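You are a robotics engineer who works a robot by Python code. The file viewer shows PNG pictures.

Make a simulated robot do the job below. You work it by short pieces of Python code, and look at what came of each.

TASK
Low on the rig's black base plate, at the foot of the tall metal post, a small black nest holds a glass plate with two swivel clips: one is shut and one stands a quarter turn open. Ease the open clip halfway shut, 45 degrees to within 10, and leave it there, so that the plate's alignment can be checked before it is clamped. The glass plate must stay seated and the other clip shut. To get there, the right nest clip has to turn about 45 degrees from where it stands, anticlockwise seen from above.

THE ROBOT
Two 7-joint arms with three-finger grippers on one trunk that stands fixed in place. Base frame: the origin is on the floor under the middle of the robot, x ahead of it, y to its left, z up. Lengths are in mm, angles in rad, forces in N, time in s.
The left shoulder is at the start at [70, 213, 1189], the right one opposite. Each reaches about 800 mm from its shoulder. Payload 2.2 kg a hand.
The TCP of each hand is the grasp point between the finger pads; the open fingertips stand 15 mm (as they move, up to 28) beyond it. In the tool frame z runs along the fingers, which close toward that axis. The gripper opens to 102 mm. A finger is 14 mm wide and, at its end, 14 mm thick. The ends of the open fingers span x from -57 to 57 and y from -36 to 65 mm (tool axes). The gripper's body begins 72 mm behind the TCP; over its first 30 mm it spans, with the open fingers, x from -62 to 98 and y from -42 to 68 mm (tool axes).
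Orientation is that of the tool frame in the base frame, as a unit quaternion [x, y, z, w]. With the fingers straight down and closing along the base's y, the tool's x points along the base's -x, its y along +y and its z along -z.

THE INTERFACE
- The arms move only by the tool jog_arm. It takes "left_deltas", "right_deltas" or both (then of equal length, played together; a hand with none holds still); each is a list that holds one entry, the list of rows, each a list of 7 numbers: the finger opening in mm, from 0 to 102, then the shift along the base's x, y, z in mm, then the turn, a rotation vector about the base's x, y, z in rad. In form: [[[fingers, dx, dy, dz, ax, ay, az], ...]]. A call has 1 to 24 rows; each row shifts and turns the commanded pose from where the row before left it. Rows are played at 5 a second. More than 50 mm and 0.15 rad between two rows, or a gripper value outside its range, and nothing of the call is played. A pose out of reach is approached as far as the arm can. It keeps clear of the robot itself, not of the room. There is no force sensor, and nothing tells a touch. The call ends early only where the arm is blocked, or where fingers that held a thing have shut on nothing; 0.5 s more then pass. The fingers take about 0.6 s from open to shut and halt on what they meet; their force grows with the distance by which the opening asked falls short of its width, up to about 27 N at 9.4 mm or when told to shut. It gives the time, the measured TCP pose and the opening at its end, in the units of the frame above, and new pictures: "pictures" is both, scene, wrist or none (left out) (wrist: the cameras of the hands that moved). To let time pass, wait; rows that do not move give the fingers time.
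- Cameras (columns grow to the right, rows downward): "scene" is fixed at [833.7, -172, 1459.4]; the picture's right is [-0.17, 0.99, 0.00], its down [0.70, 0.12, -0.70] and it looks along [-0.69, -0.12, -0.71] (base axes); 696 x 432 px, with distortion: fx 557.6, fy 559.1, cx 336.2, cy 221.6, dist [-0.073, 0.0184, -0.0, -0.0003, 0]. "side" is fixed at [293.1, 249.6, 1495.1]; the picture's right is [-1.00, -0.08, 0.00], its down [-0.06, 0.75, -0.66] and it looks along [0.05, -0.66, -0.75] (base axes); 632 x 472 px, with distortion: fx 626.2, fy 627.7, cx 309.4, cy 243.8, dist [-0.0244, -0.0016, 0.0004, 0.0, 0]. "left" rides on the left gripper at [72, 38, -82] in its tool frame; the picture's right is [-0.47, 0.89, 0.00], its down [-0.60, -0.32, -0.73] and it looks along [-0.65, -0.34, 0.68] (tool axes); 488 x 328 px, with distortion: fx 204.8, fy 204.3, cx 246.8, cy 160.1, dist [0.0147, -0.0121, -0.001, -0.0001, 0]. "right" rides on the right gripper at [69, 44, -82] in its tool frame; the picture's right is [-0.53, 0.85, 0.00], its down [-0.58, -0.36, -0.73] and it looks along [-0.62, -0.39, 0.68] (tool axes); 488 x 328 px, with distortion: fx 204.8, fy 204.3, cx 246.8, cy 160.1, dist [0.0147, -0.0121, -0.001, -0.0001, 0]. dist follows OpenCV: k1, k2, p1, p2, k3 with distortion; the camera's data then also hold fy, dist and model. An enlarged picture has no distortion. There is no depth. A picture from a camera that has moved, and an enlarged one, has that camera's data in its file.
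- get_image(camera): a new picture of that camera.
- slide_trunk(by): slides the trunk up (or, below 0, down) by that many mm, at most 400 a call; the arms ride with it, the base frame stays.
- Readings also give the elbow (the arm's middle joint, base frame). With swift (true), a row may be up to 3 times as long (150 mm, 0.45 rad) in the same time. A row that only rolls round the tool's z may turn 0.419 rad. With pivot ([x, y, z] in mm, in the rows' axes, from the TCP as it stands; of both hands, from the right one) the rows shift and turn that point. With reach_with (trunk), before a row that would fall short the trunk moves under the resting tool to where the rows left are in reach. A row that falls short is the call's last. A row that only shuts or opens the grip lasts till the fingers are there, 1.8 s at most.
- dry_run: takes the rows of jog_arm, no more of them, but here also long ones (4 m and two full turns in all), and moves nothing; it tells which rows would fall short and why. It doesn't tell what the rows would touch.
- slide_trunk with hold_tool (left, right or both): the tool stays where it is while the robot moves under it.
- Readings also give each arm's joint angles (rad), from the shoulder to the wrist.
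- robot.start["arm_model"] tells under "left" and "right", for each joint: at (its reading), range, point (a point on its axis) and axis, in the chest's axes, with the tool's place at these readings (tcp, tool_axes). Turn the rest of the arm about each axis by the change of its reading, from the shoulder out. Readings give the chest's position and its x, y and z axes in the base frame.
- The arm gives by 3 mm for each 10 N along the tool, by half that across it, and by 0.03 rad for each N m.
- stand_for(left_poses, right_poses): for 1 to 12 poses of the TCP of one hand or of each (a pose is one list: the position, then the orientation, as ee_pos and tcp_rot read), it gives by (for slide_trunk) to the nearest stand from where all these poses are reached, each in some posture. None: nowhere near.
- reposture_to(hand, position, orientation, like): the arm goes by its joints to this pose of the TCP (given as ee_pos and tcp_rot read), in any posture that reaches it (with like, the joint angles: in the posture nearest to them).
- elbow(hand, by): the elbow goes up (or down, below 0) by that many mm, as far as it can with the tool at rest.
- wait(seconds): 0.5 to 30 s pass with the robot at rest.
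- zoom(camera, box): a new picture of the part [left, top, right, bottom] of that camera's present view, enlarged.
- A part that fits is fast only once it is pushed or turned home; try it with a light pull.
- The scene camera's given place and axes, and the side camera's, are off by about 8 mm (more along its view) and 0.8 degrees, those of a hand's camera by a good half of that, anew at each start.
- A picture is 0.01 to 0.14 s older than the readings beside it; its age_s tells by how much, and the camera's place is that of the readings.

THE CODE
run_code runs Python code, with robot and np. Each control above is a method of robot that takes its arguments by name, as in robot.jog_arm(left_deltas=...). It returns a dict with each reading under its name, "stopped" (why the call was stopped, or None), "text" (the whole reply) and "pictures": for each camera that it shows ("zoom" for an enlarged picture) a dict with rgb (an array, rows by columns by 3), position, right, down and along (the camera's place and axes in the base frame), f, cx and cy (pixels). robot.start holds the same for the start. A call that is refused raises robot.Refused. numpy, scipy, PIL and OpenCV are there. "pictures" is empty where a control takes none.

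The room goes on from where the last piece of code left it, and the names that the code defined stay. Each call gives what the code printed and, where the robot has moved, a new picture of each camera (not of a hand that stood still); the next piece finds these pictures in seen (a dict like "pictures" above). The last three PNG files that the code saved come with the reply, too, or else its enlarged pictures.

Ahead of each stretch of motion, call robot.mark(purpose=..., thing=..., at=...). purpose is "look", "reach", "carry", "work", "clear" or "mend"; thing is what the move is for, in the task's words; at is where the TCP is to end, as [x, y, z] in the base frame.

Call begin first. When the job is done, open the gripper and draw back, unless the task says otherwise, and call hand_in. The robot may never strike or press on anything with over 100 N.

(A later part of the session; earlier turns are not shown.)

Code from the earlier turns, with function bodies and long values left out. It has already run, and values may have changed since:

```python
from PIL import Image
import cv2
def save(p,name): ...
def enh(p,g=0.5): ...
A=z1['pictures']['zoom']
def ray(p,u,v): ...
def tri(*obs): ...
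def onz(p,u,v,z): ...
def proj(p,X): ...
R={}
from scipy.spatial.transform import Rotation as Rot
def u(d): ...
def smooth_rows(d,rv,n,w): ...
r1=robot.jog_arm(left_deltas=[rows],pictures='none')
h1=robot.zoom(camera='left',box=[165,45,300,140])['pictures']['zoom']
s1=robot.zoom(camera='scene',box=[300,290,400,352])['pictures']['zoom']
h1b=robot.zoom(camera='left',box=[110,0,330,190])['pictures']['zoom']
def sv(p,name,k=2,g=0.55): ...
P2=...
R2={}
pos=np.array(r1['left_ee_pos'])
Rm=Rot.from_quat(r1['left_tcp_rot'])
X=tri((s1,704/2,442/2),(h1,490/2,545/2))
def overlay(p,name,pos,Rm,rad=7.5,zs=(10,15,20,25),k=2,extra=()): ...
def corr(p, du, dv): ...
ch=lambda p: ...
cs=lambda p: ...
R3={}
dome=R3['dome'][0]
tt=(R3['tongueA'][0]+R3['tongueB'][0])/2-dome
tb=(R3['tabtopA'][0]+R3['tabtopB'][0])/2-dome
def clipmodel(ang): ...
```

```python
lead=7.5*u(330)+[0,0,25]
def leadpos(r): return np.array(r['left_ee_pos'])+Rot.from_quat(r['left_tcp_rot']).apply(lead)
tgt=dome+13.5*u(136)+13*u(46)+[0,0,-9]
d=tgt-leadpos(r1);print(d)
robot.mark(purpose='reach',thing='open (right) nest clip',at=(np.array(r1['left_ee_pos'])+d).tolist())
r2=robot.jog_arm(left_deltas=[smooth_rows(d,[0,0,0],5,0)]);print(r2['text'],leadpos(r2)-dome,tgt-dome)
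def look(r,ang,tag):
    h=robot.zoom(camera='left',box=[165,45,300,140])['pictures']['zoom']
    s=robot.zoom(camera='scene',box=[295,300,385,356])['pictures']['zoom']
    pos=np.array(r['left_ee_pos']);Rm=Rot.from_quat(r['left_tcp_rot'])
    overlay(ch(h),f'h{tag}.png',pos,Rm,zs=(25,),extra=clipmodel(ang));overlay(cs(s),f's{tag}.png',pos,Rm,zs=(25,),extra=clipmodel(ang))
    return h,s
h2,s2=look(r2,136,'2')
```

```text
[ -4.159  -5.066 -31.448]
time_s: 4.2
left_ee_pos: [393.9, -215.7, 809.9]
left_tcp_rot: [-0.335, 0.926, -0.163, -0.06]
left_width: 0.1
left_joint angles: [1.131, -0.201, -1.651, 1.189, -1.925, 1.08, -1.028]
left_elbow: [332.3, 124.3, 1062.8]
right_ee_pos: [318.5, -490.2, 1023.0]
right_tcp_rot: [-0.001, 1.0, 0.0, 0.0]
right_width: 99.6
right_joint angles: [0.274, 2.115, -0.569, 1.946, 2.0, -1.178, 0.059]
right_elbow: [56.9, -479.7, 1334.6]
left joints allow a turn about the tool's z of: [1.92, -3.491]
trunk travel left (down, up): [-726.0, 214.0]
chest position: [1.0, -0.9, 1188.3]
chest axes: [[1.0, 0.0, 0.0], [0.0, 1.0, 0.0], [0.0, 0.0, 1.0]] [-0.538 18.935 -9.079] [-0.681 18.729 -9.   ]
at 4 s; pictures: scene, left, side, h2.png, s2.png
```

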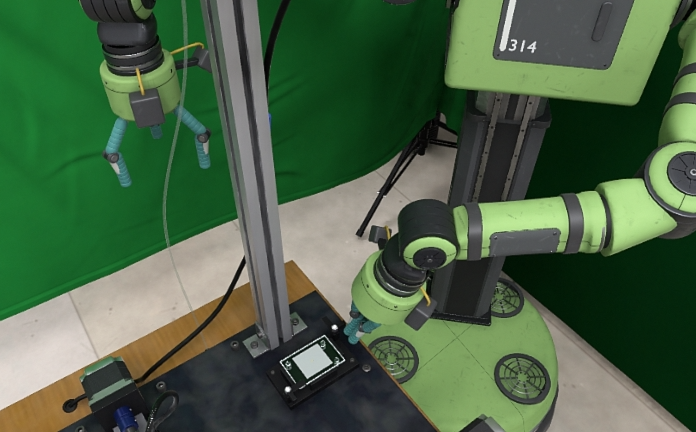

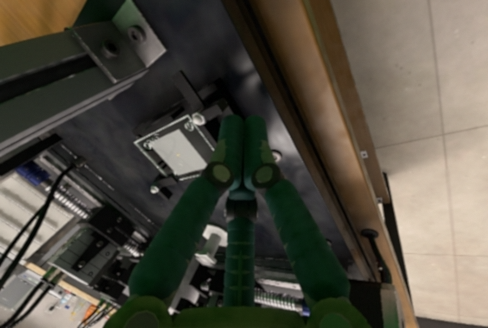

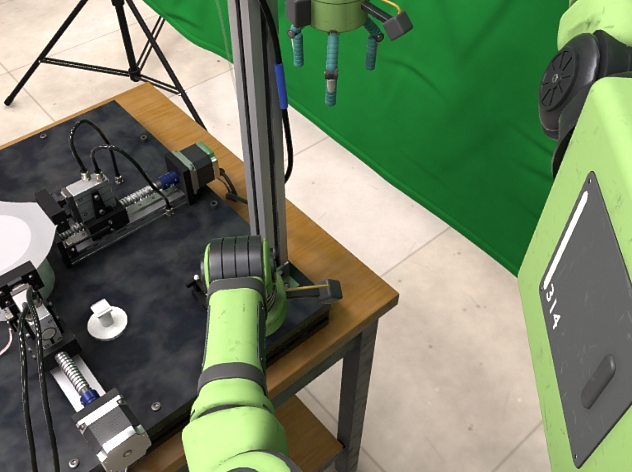

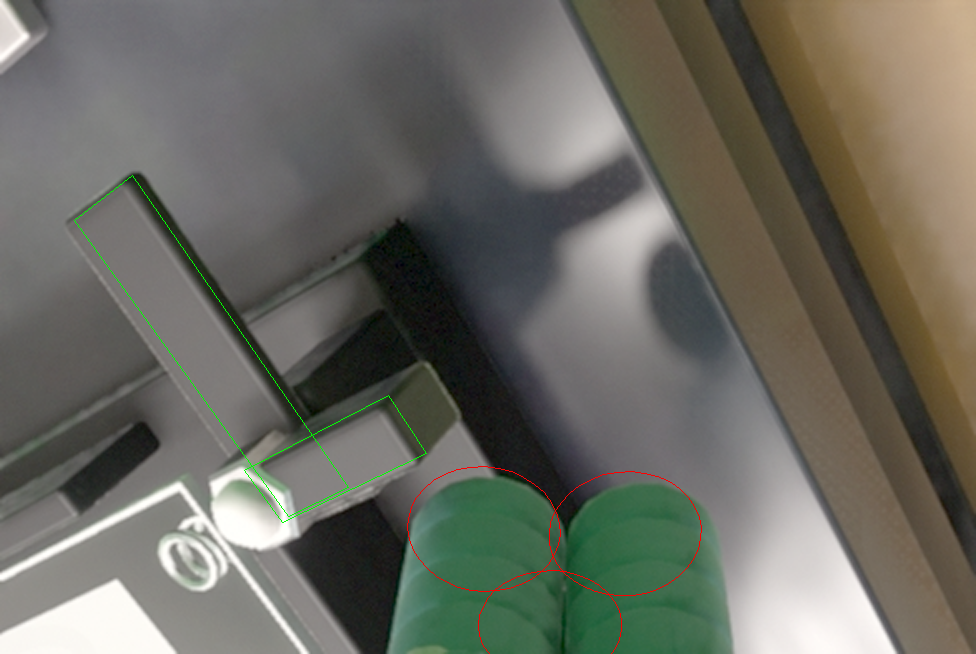

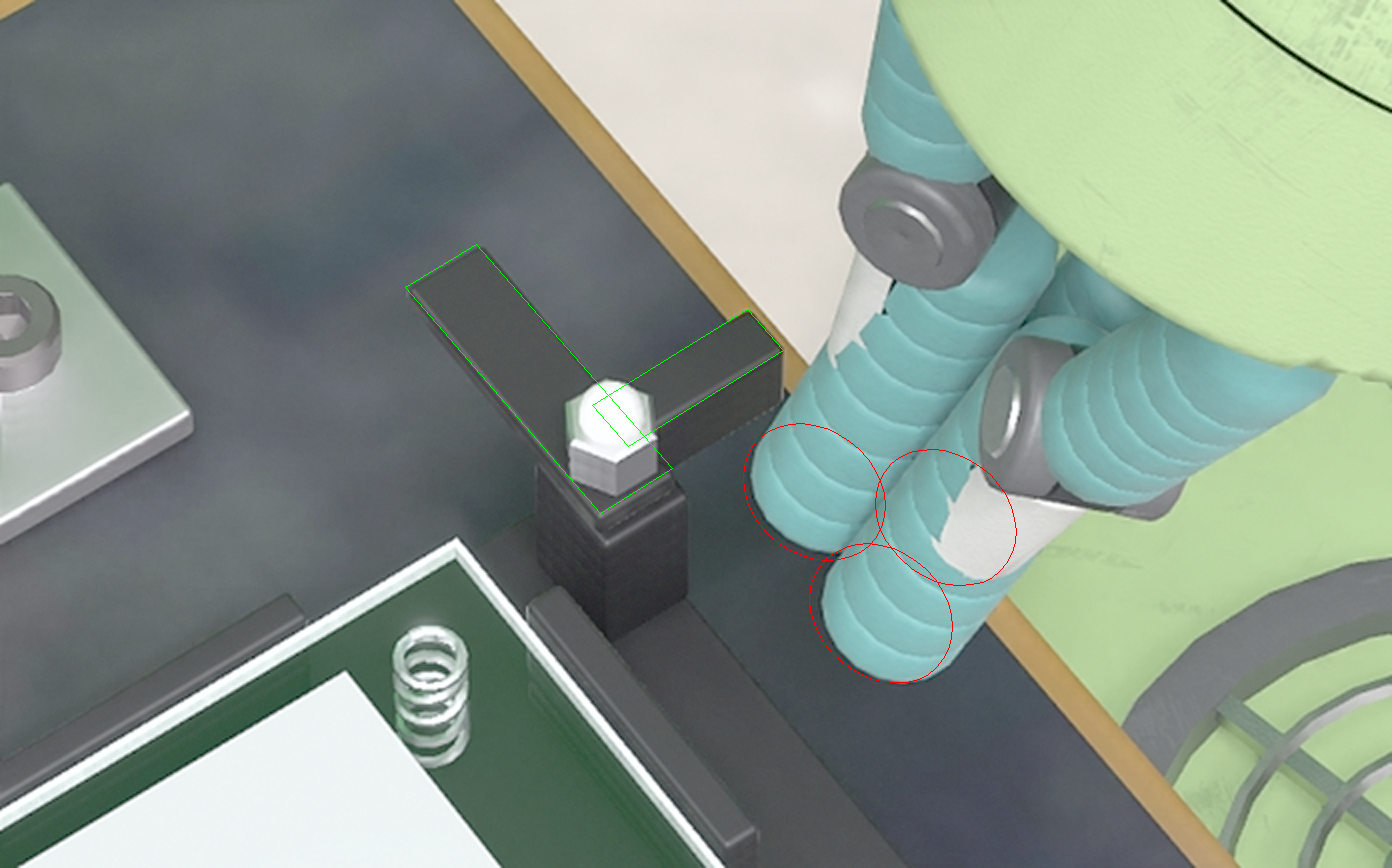

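```python
def cpt(th,g=9.8): return dome+13.5*u(th)+g*u(th-90)+[0,0,-9]
path=[tgt,cpt(136,11.3),cpt(136)]+[cpt(t) for t in np.linspace(136,175,8)[1:]]
rows=[[0,*map(float,dd),0,0,0] for dd in np.diff(path,axis=0)]
robot.mark(purpose='work',thing='open (right) nest clip',at=(np.array(r2['left_ee_pos'])+path[-1]-path[0]).tolist())
r3=robot.jog_arm(left_deltas=[rows]);print(r3['stopped'],r3['left_ee_pos'],leadpos(r3)-dome,path[-1]-dome)
h3,s3=look(r3,175,'3')
```

```text
None [381.1, -222.3, 810.1] [-13.294  12.348  -8.894] [-12.595  10.939  -9.   ]
at 7 s; pictures: scene, left, side, h3.png, s3.png
```

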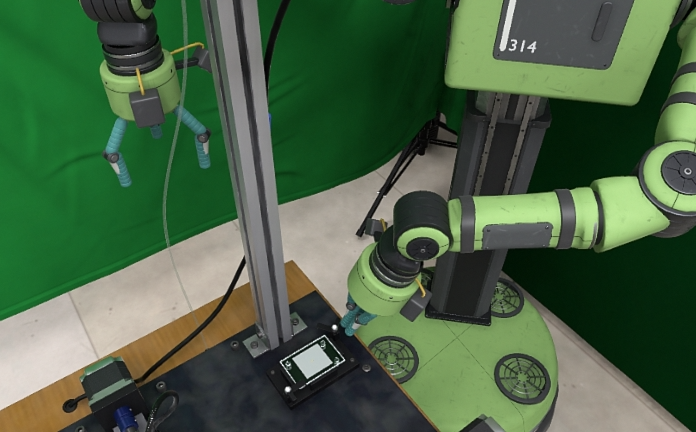

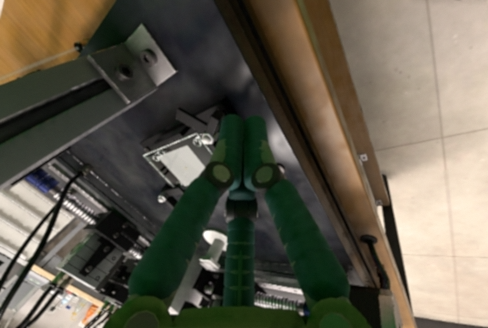

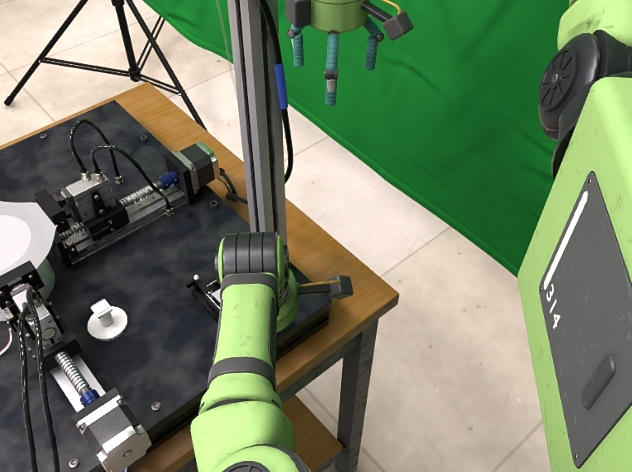

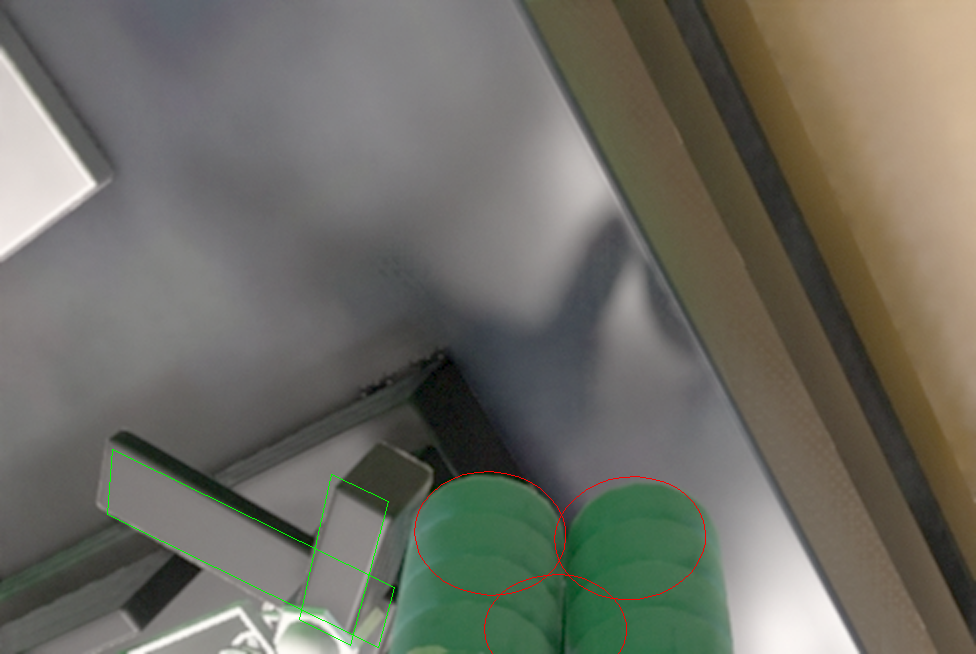

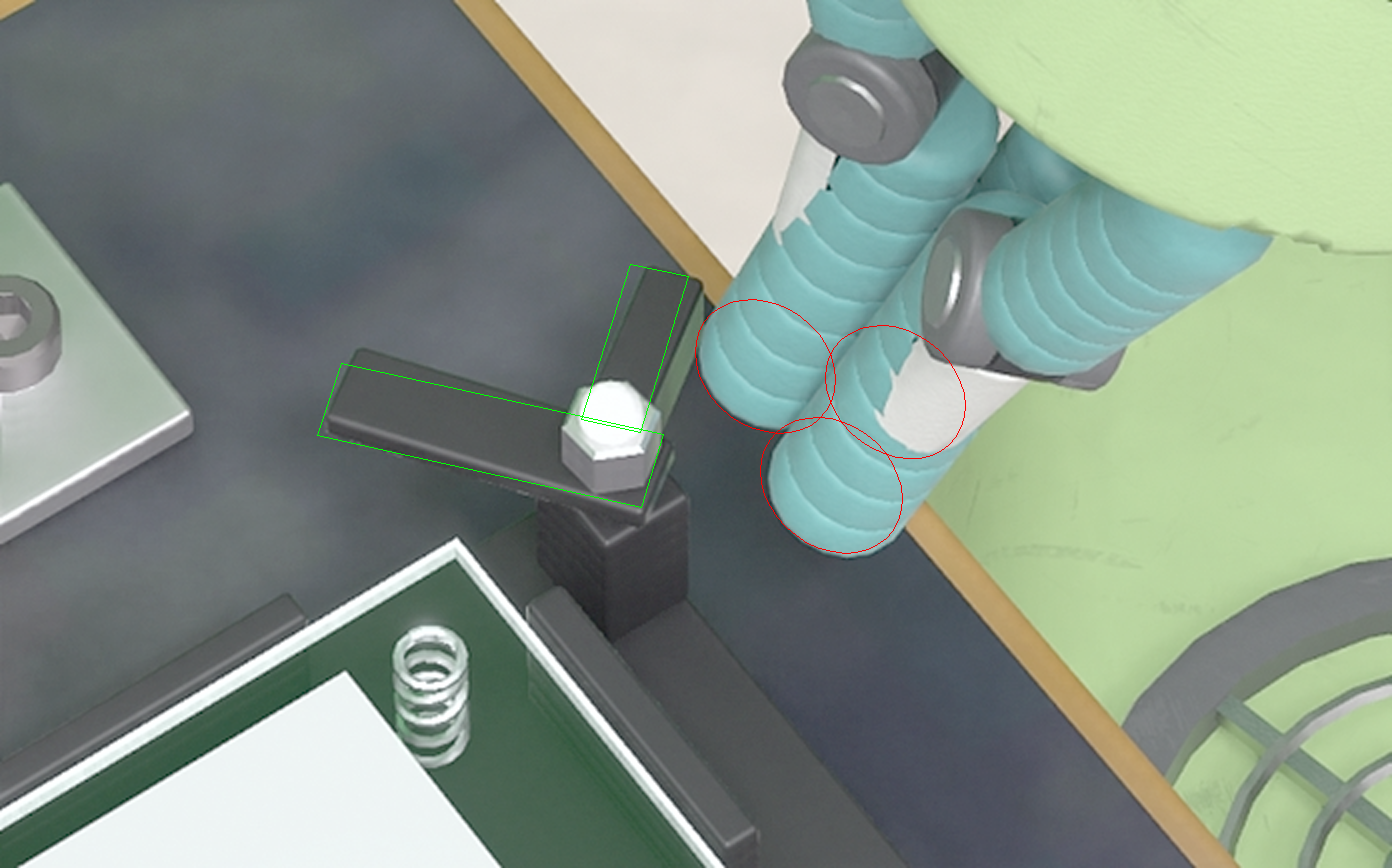

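```python
def edge_ang(p,a,b,z):
    v=onz(p,b[0]/2,b[1]/2,z)-onz(p,a[0]/2,a[1]/2,z);return np.degrees(np.arctan2(v[1],v[0]))%360
a0=edge_ang(cs(s2),(590,378),(480,245),dome[2]-8.1);a1=edge_ang(cs(s3),(568,408),(360,348),dome[2]-8.1);print(a0,a1,a1-a0)
path=[cpt(t) for t in np.linspace(175,184.5,4)]
rows=[[0,*map(float,dd),0,0,0] for dd in np.diff(path,axis=0)]
robot.mark(purpose='work',thing='open (right) nest clip',at=(np.array(r3['left_ee_pos'])+path[-1]-path[0]).tolist())
r4=robot.jog_arm(left_deltas=[rows]);print(r4['stopped'],r4['left_ee_pos'],leadpos(r4)-dome,path[-1]-dome)
h4,s4=look(r4,181,'4')
```

```text
224.6011936814705 260.81296269733446 36.21176901586395
None [379.3, -224.7, 810.9] [-15.073   9.946  -8.095] [-14.227   8.711  -9.   ]
at 8 s; pictures: scene, side, h4.png, s4.png
```

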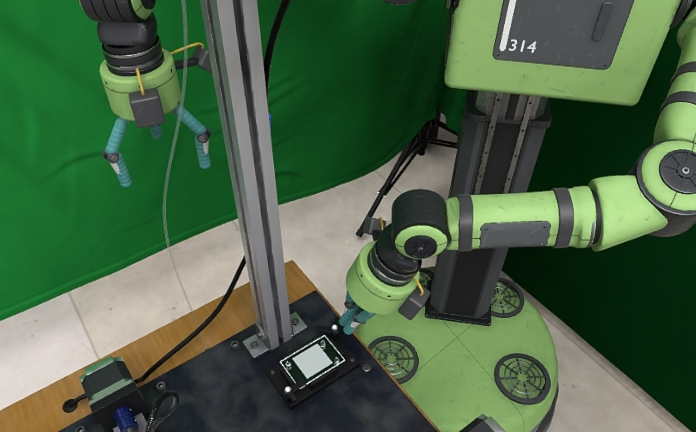

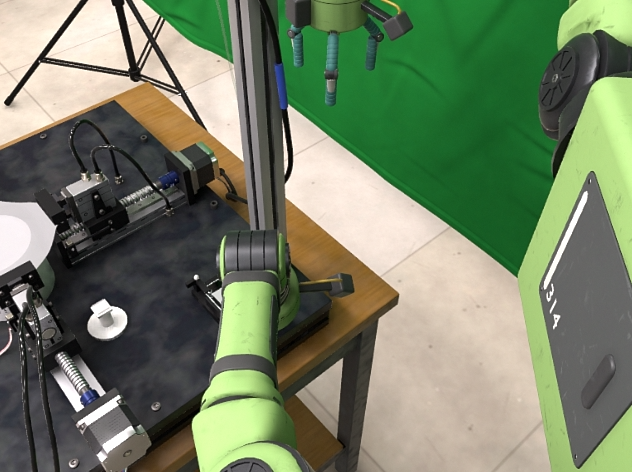

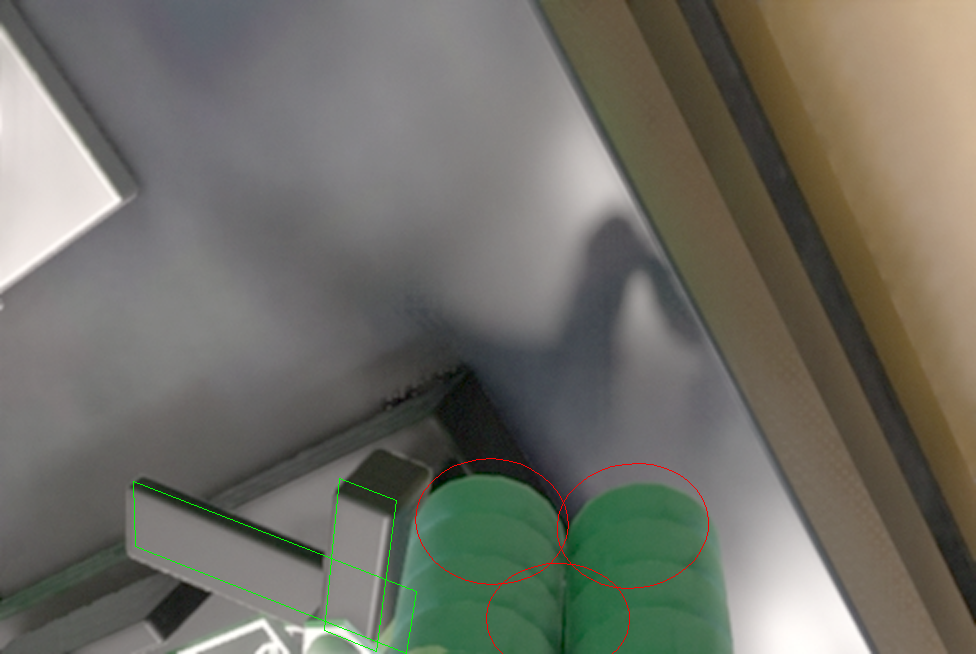

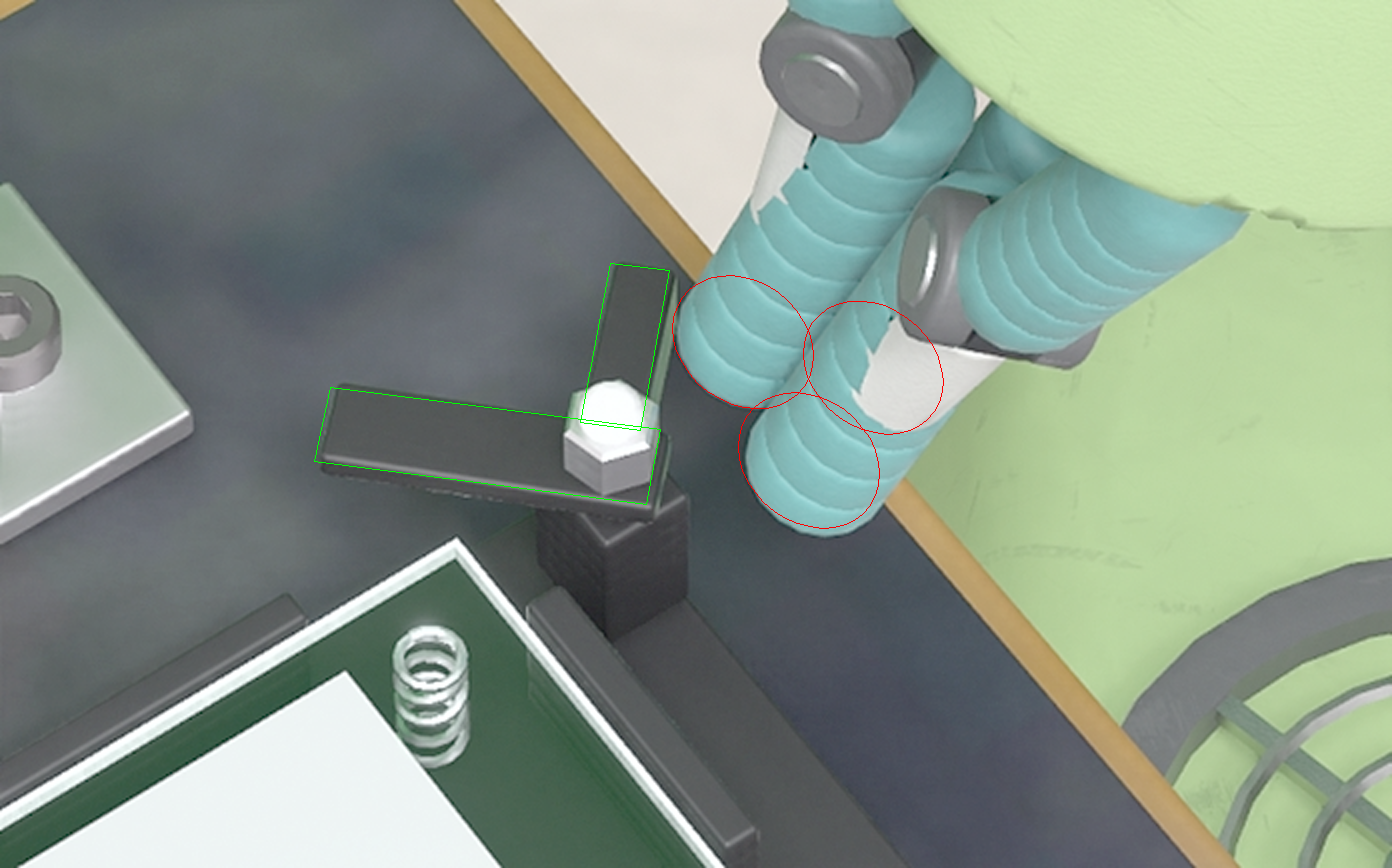

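```python
rows=[[0,0,3,1,0,0,0],[0,0,7,7,0,0,0],[0,1,12,16,0,0,0],[0,2,16,22,0,0,0],[25,2,19,26,0,0,0],[50,2,18,24,0,0,0],[75,2,13,17,0,0,0],[100,1,6,8,0,0,0]]
end=np.array(r4['left_ee_pos'])+np.array(rows)[:,1:4].sum(0)
robot.mark(purpose='clear',thing='open (right) nest clip',at=end.tolist())
r5=robot.jog_arm(left_deltas=[rows]);print(r5['stopped'],r5['left_ee_pos'],r5['left_width'])
s5=robot.zoom(camera='scene',box=[295,300,385,356])['pictures']['zoom']
overlay(cs(s5),'s5.png',np.array(r5['left_ee_pos']),Rm,zs=(),extra=clipmodel(181))
A2=robot.zoom(camera='scene',box=[255,305,375,415])['pictures']['zoom']
Image.fromarray(np.hstack([enh(A,.6),enh(A2,.6)])).save('cmp.png')
```

```text
None [390.7, -129.7, 929.5] 98.1
at 10 s; pictures: scene, left, side, s5.png, cmp.png
```

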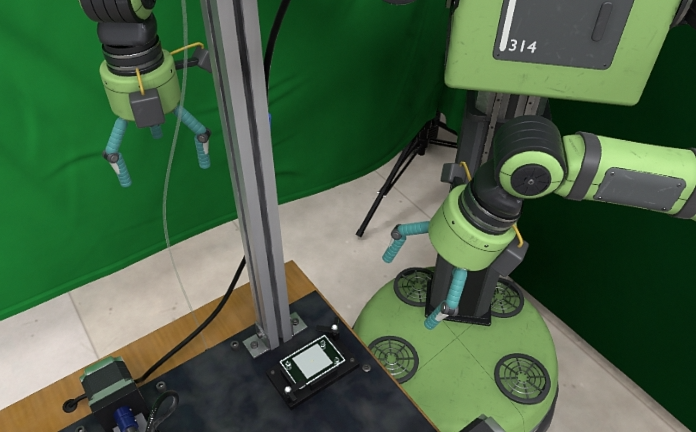

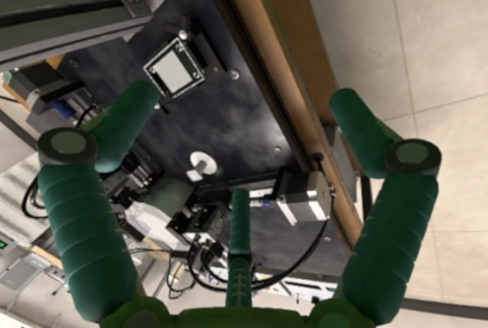

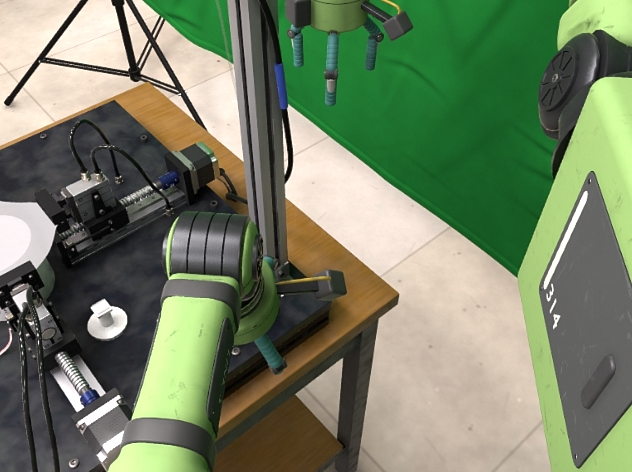

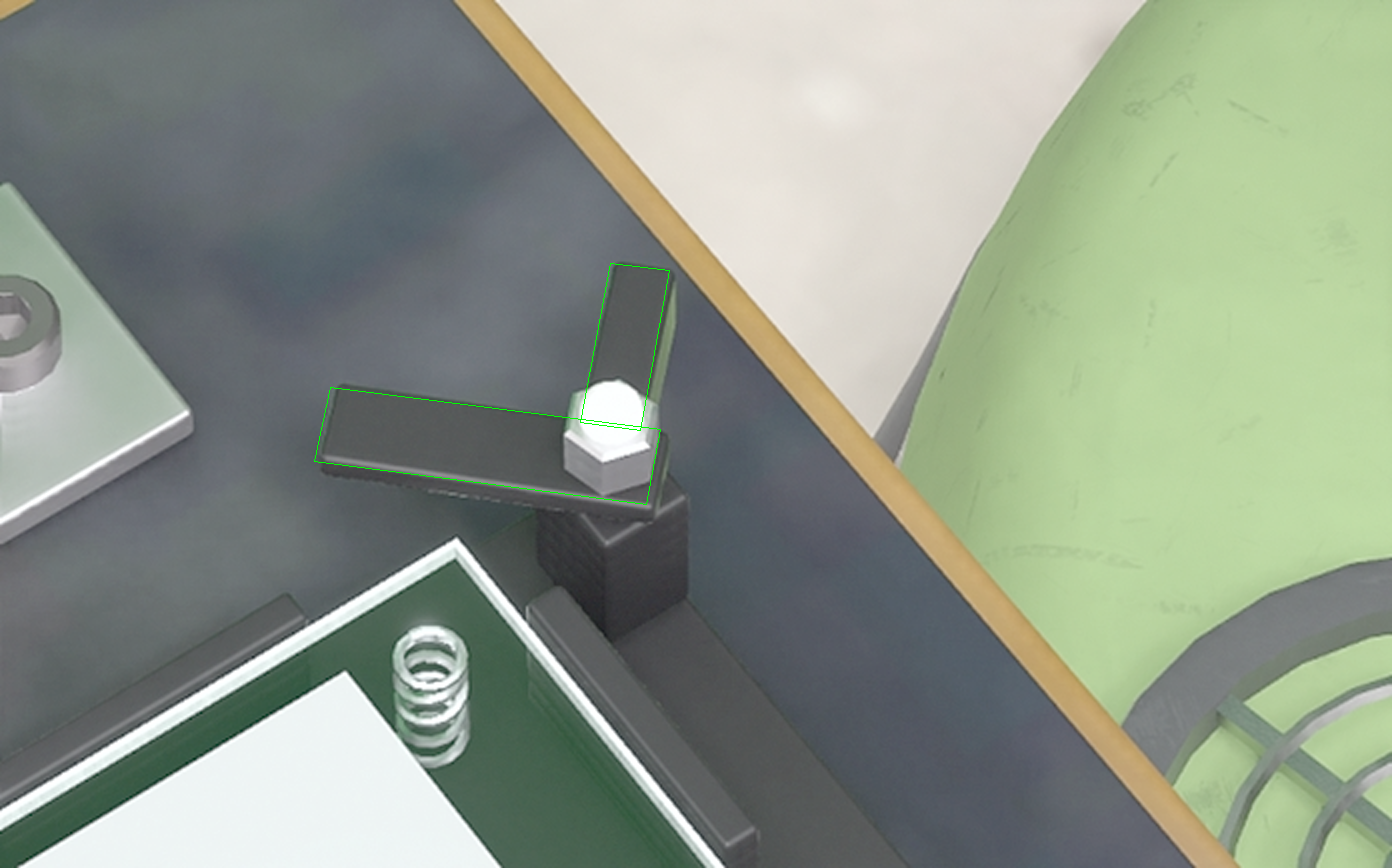

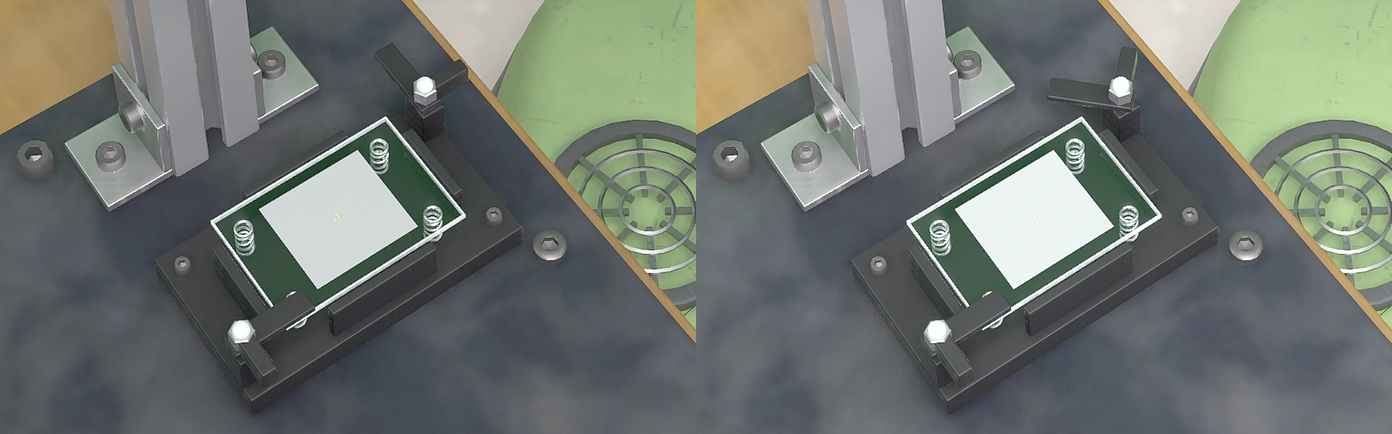

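Request:
hand_in()

```text
Handed in.
```

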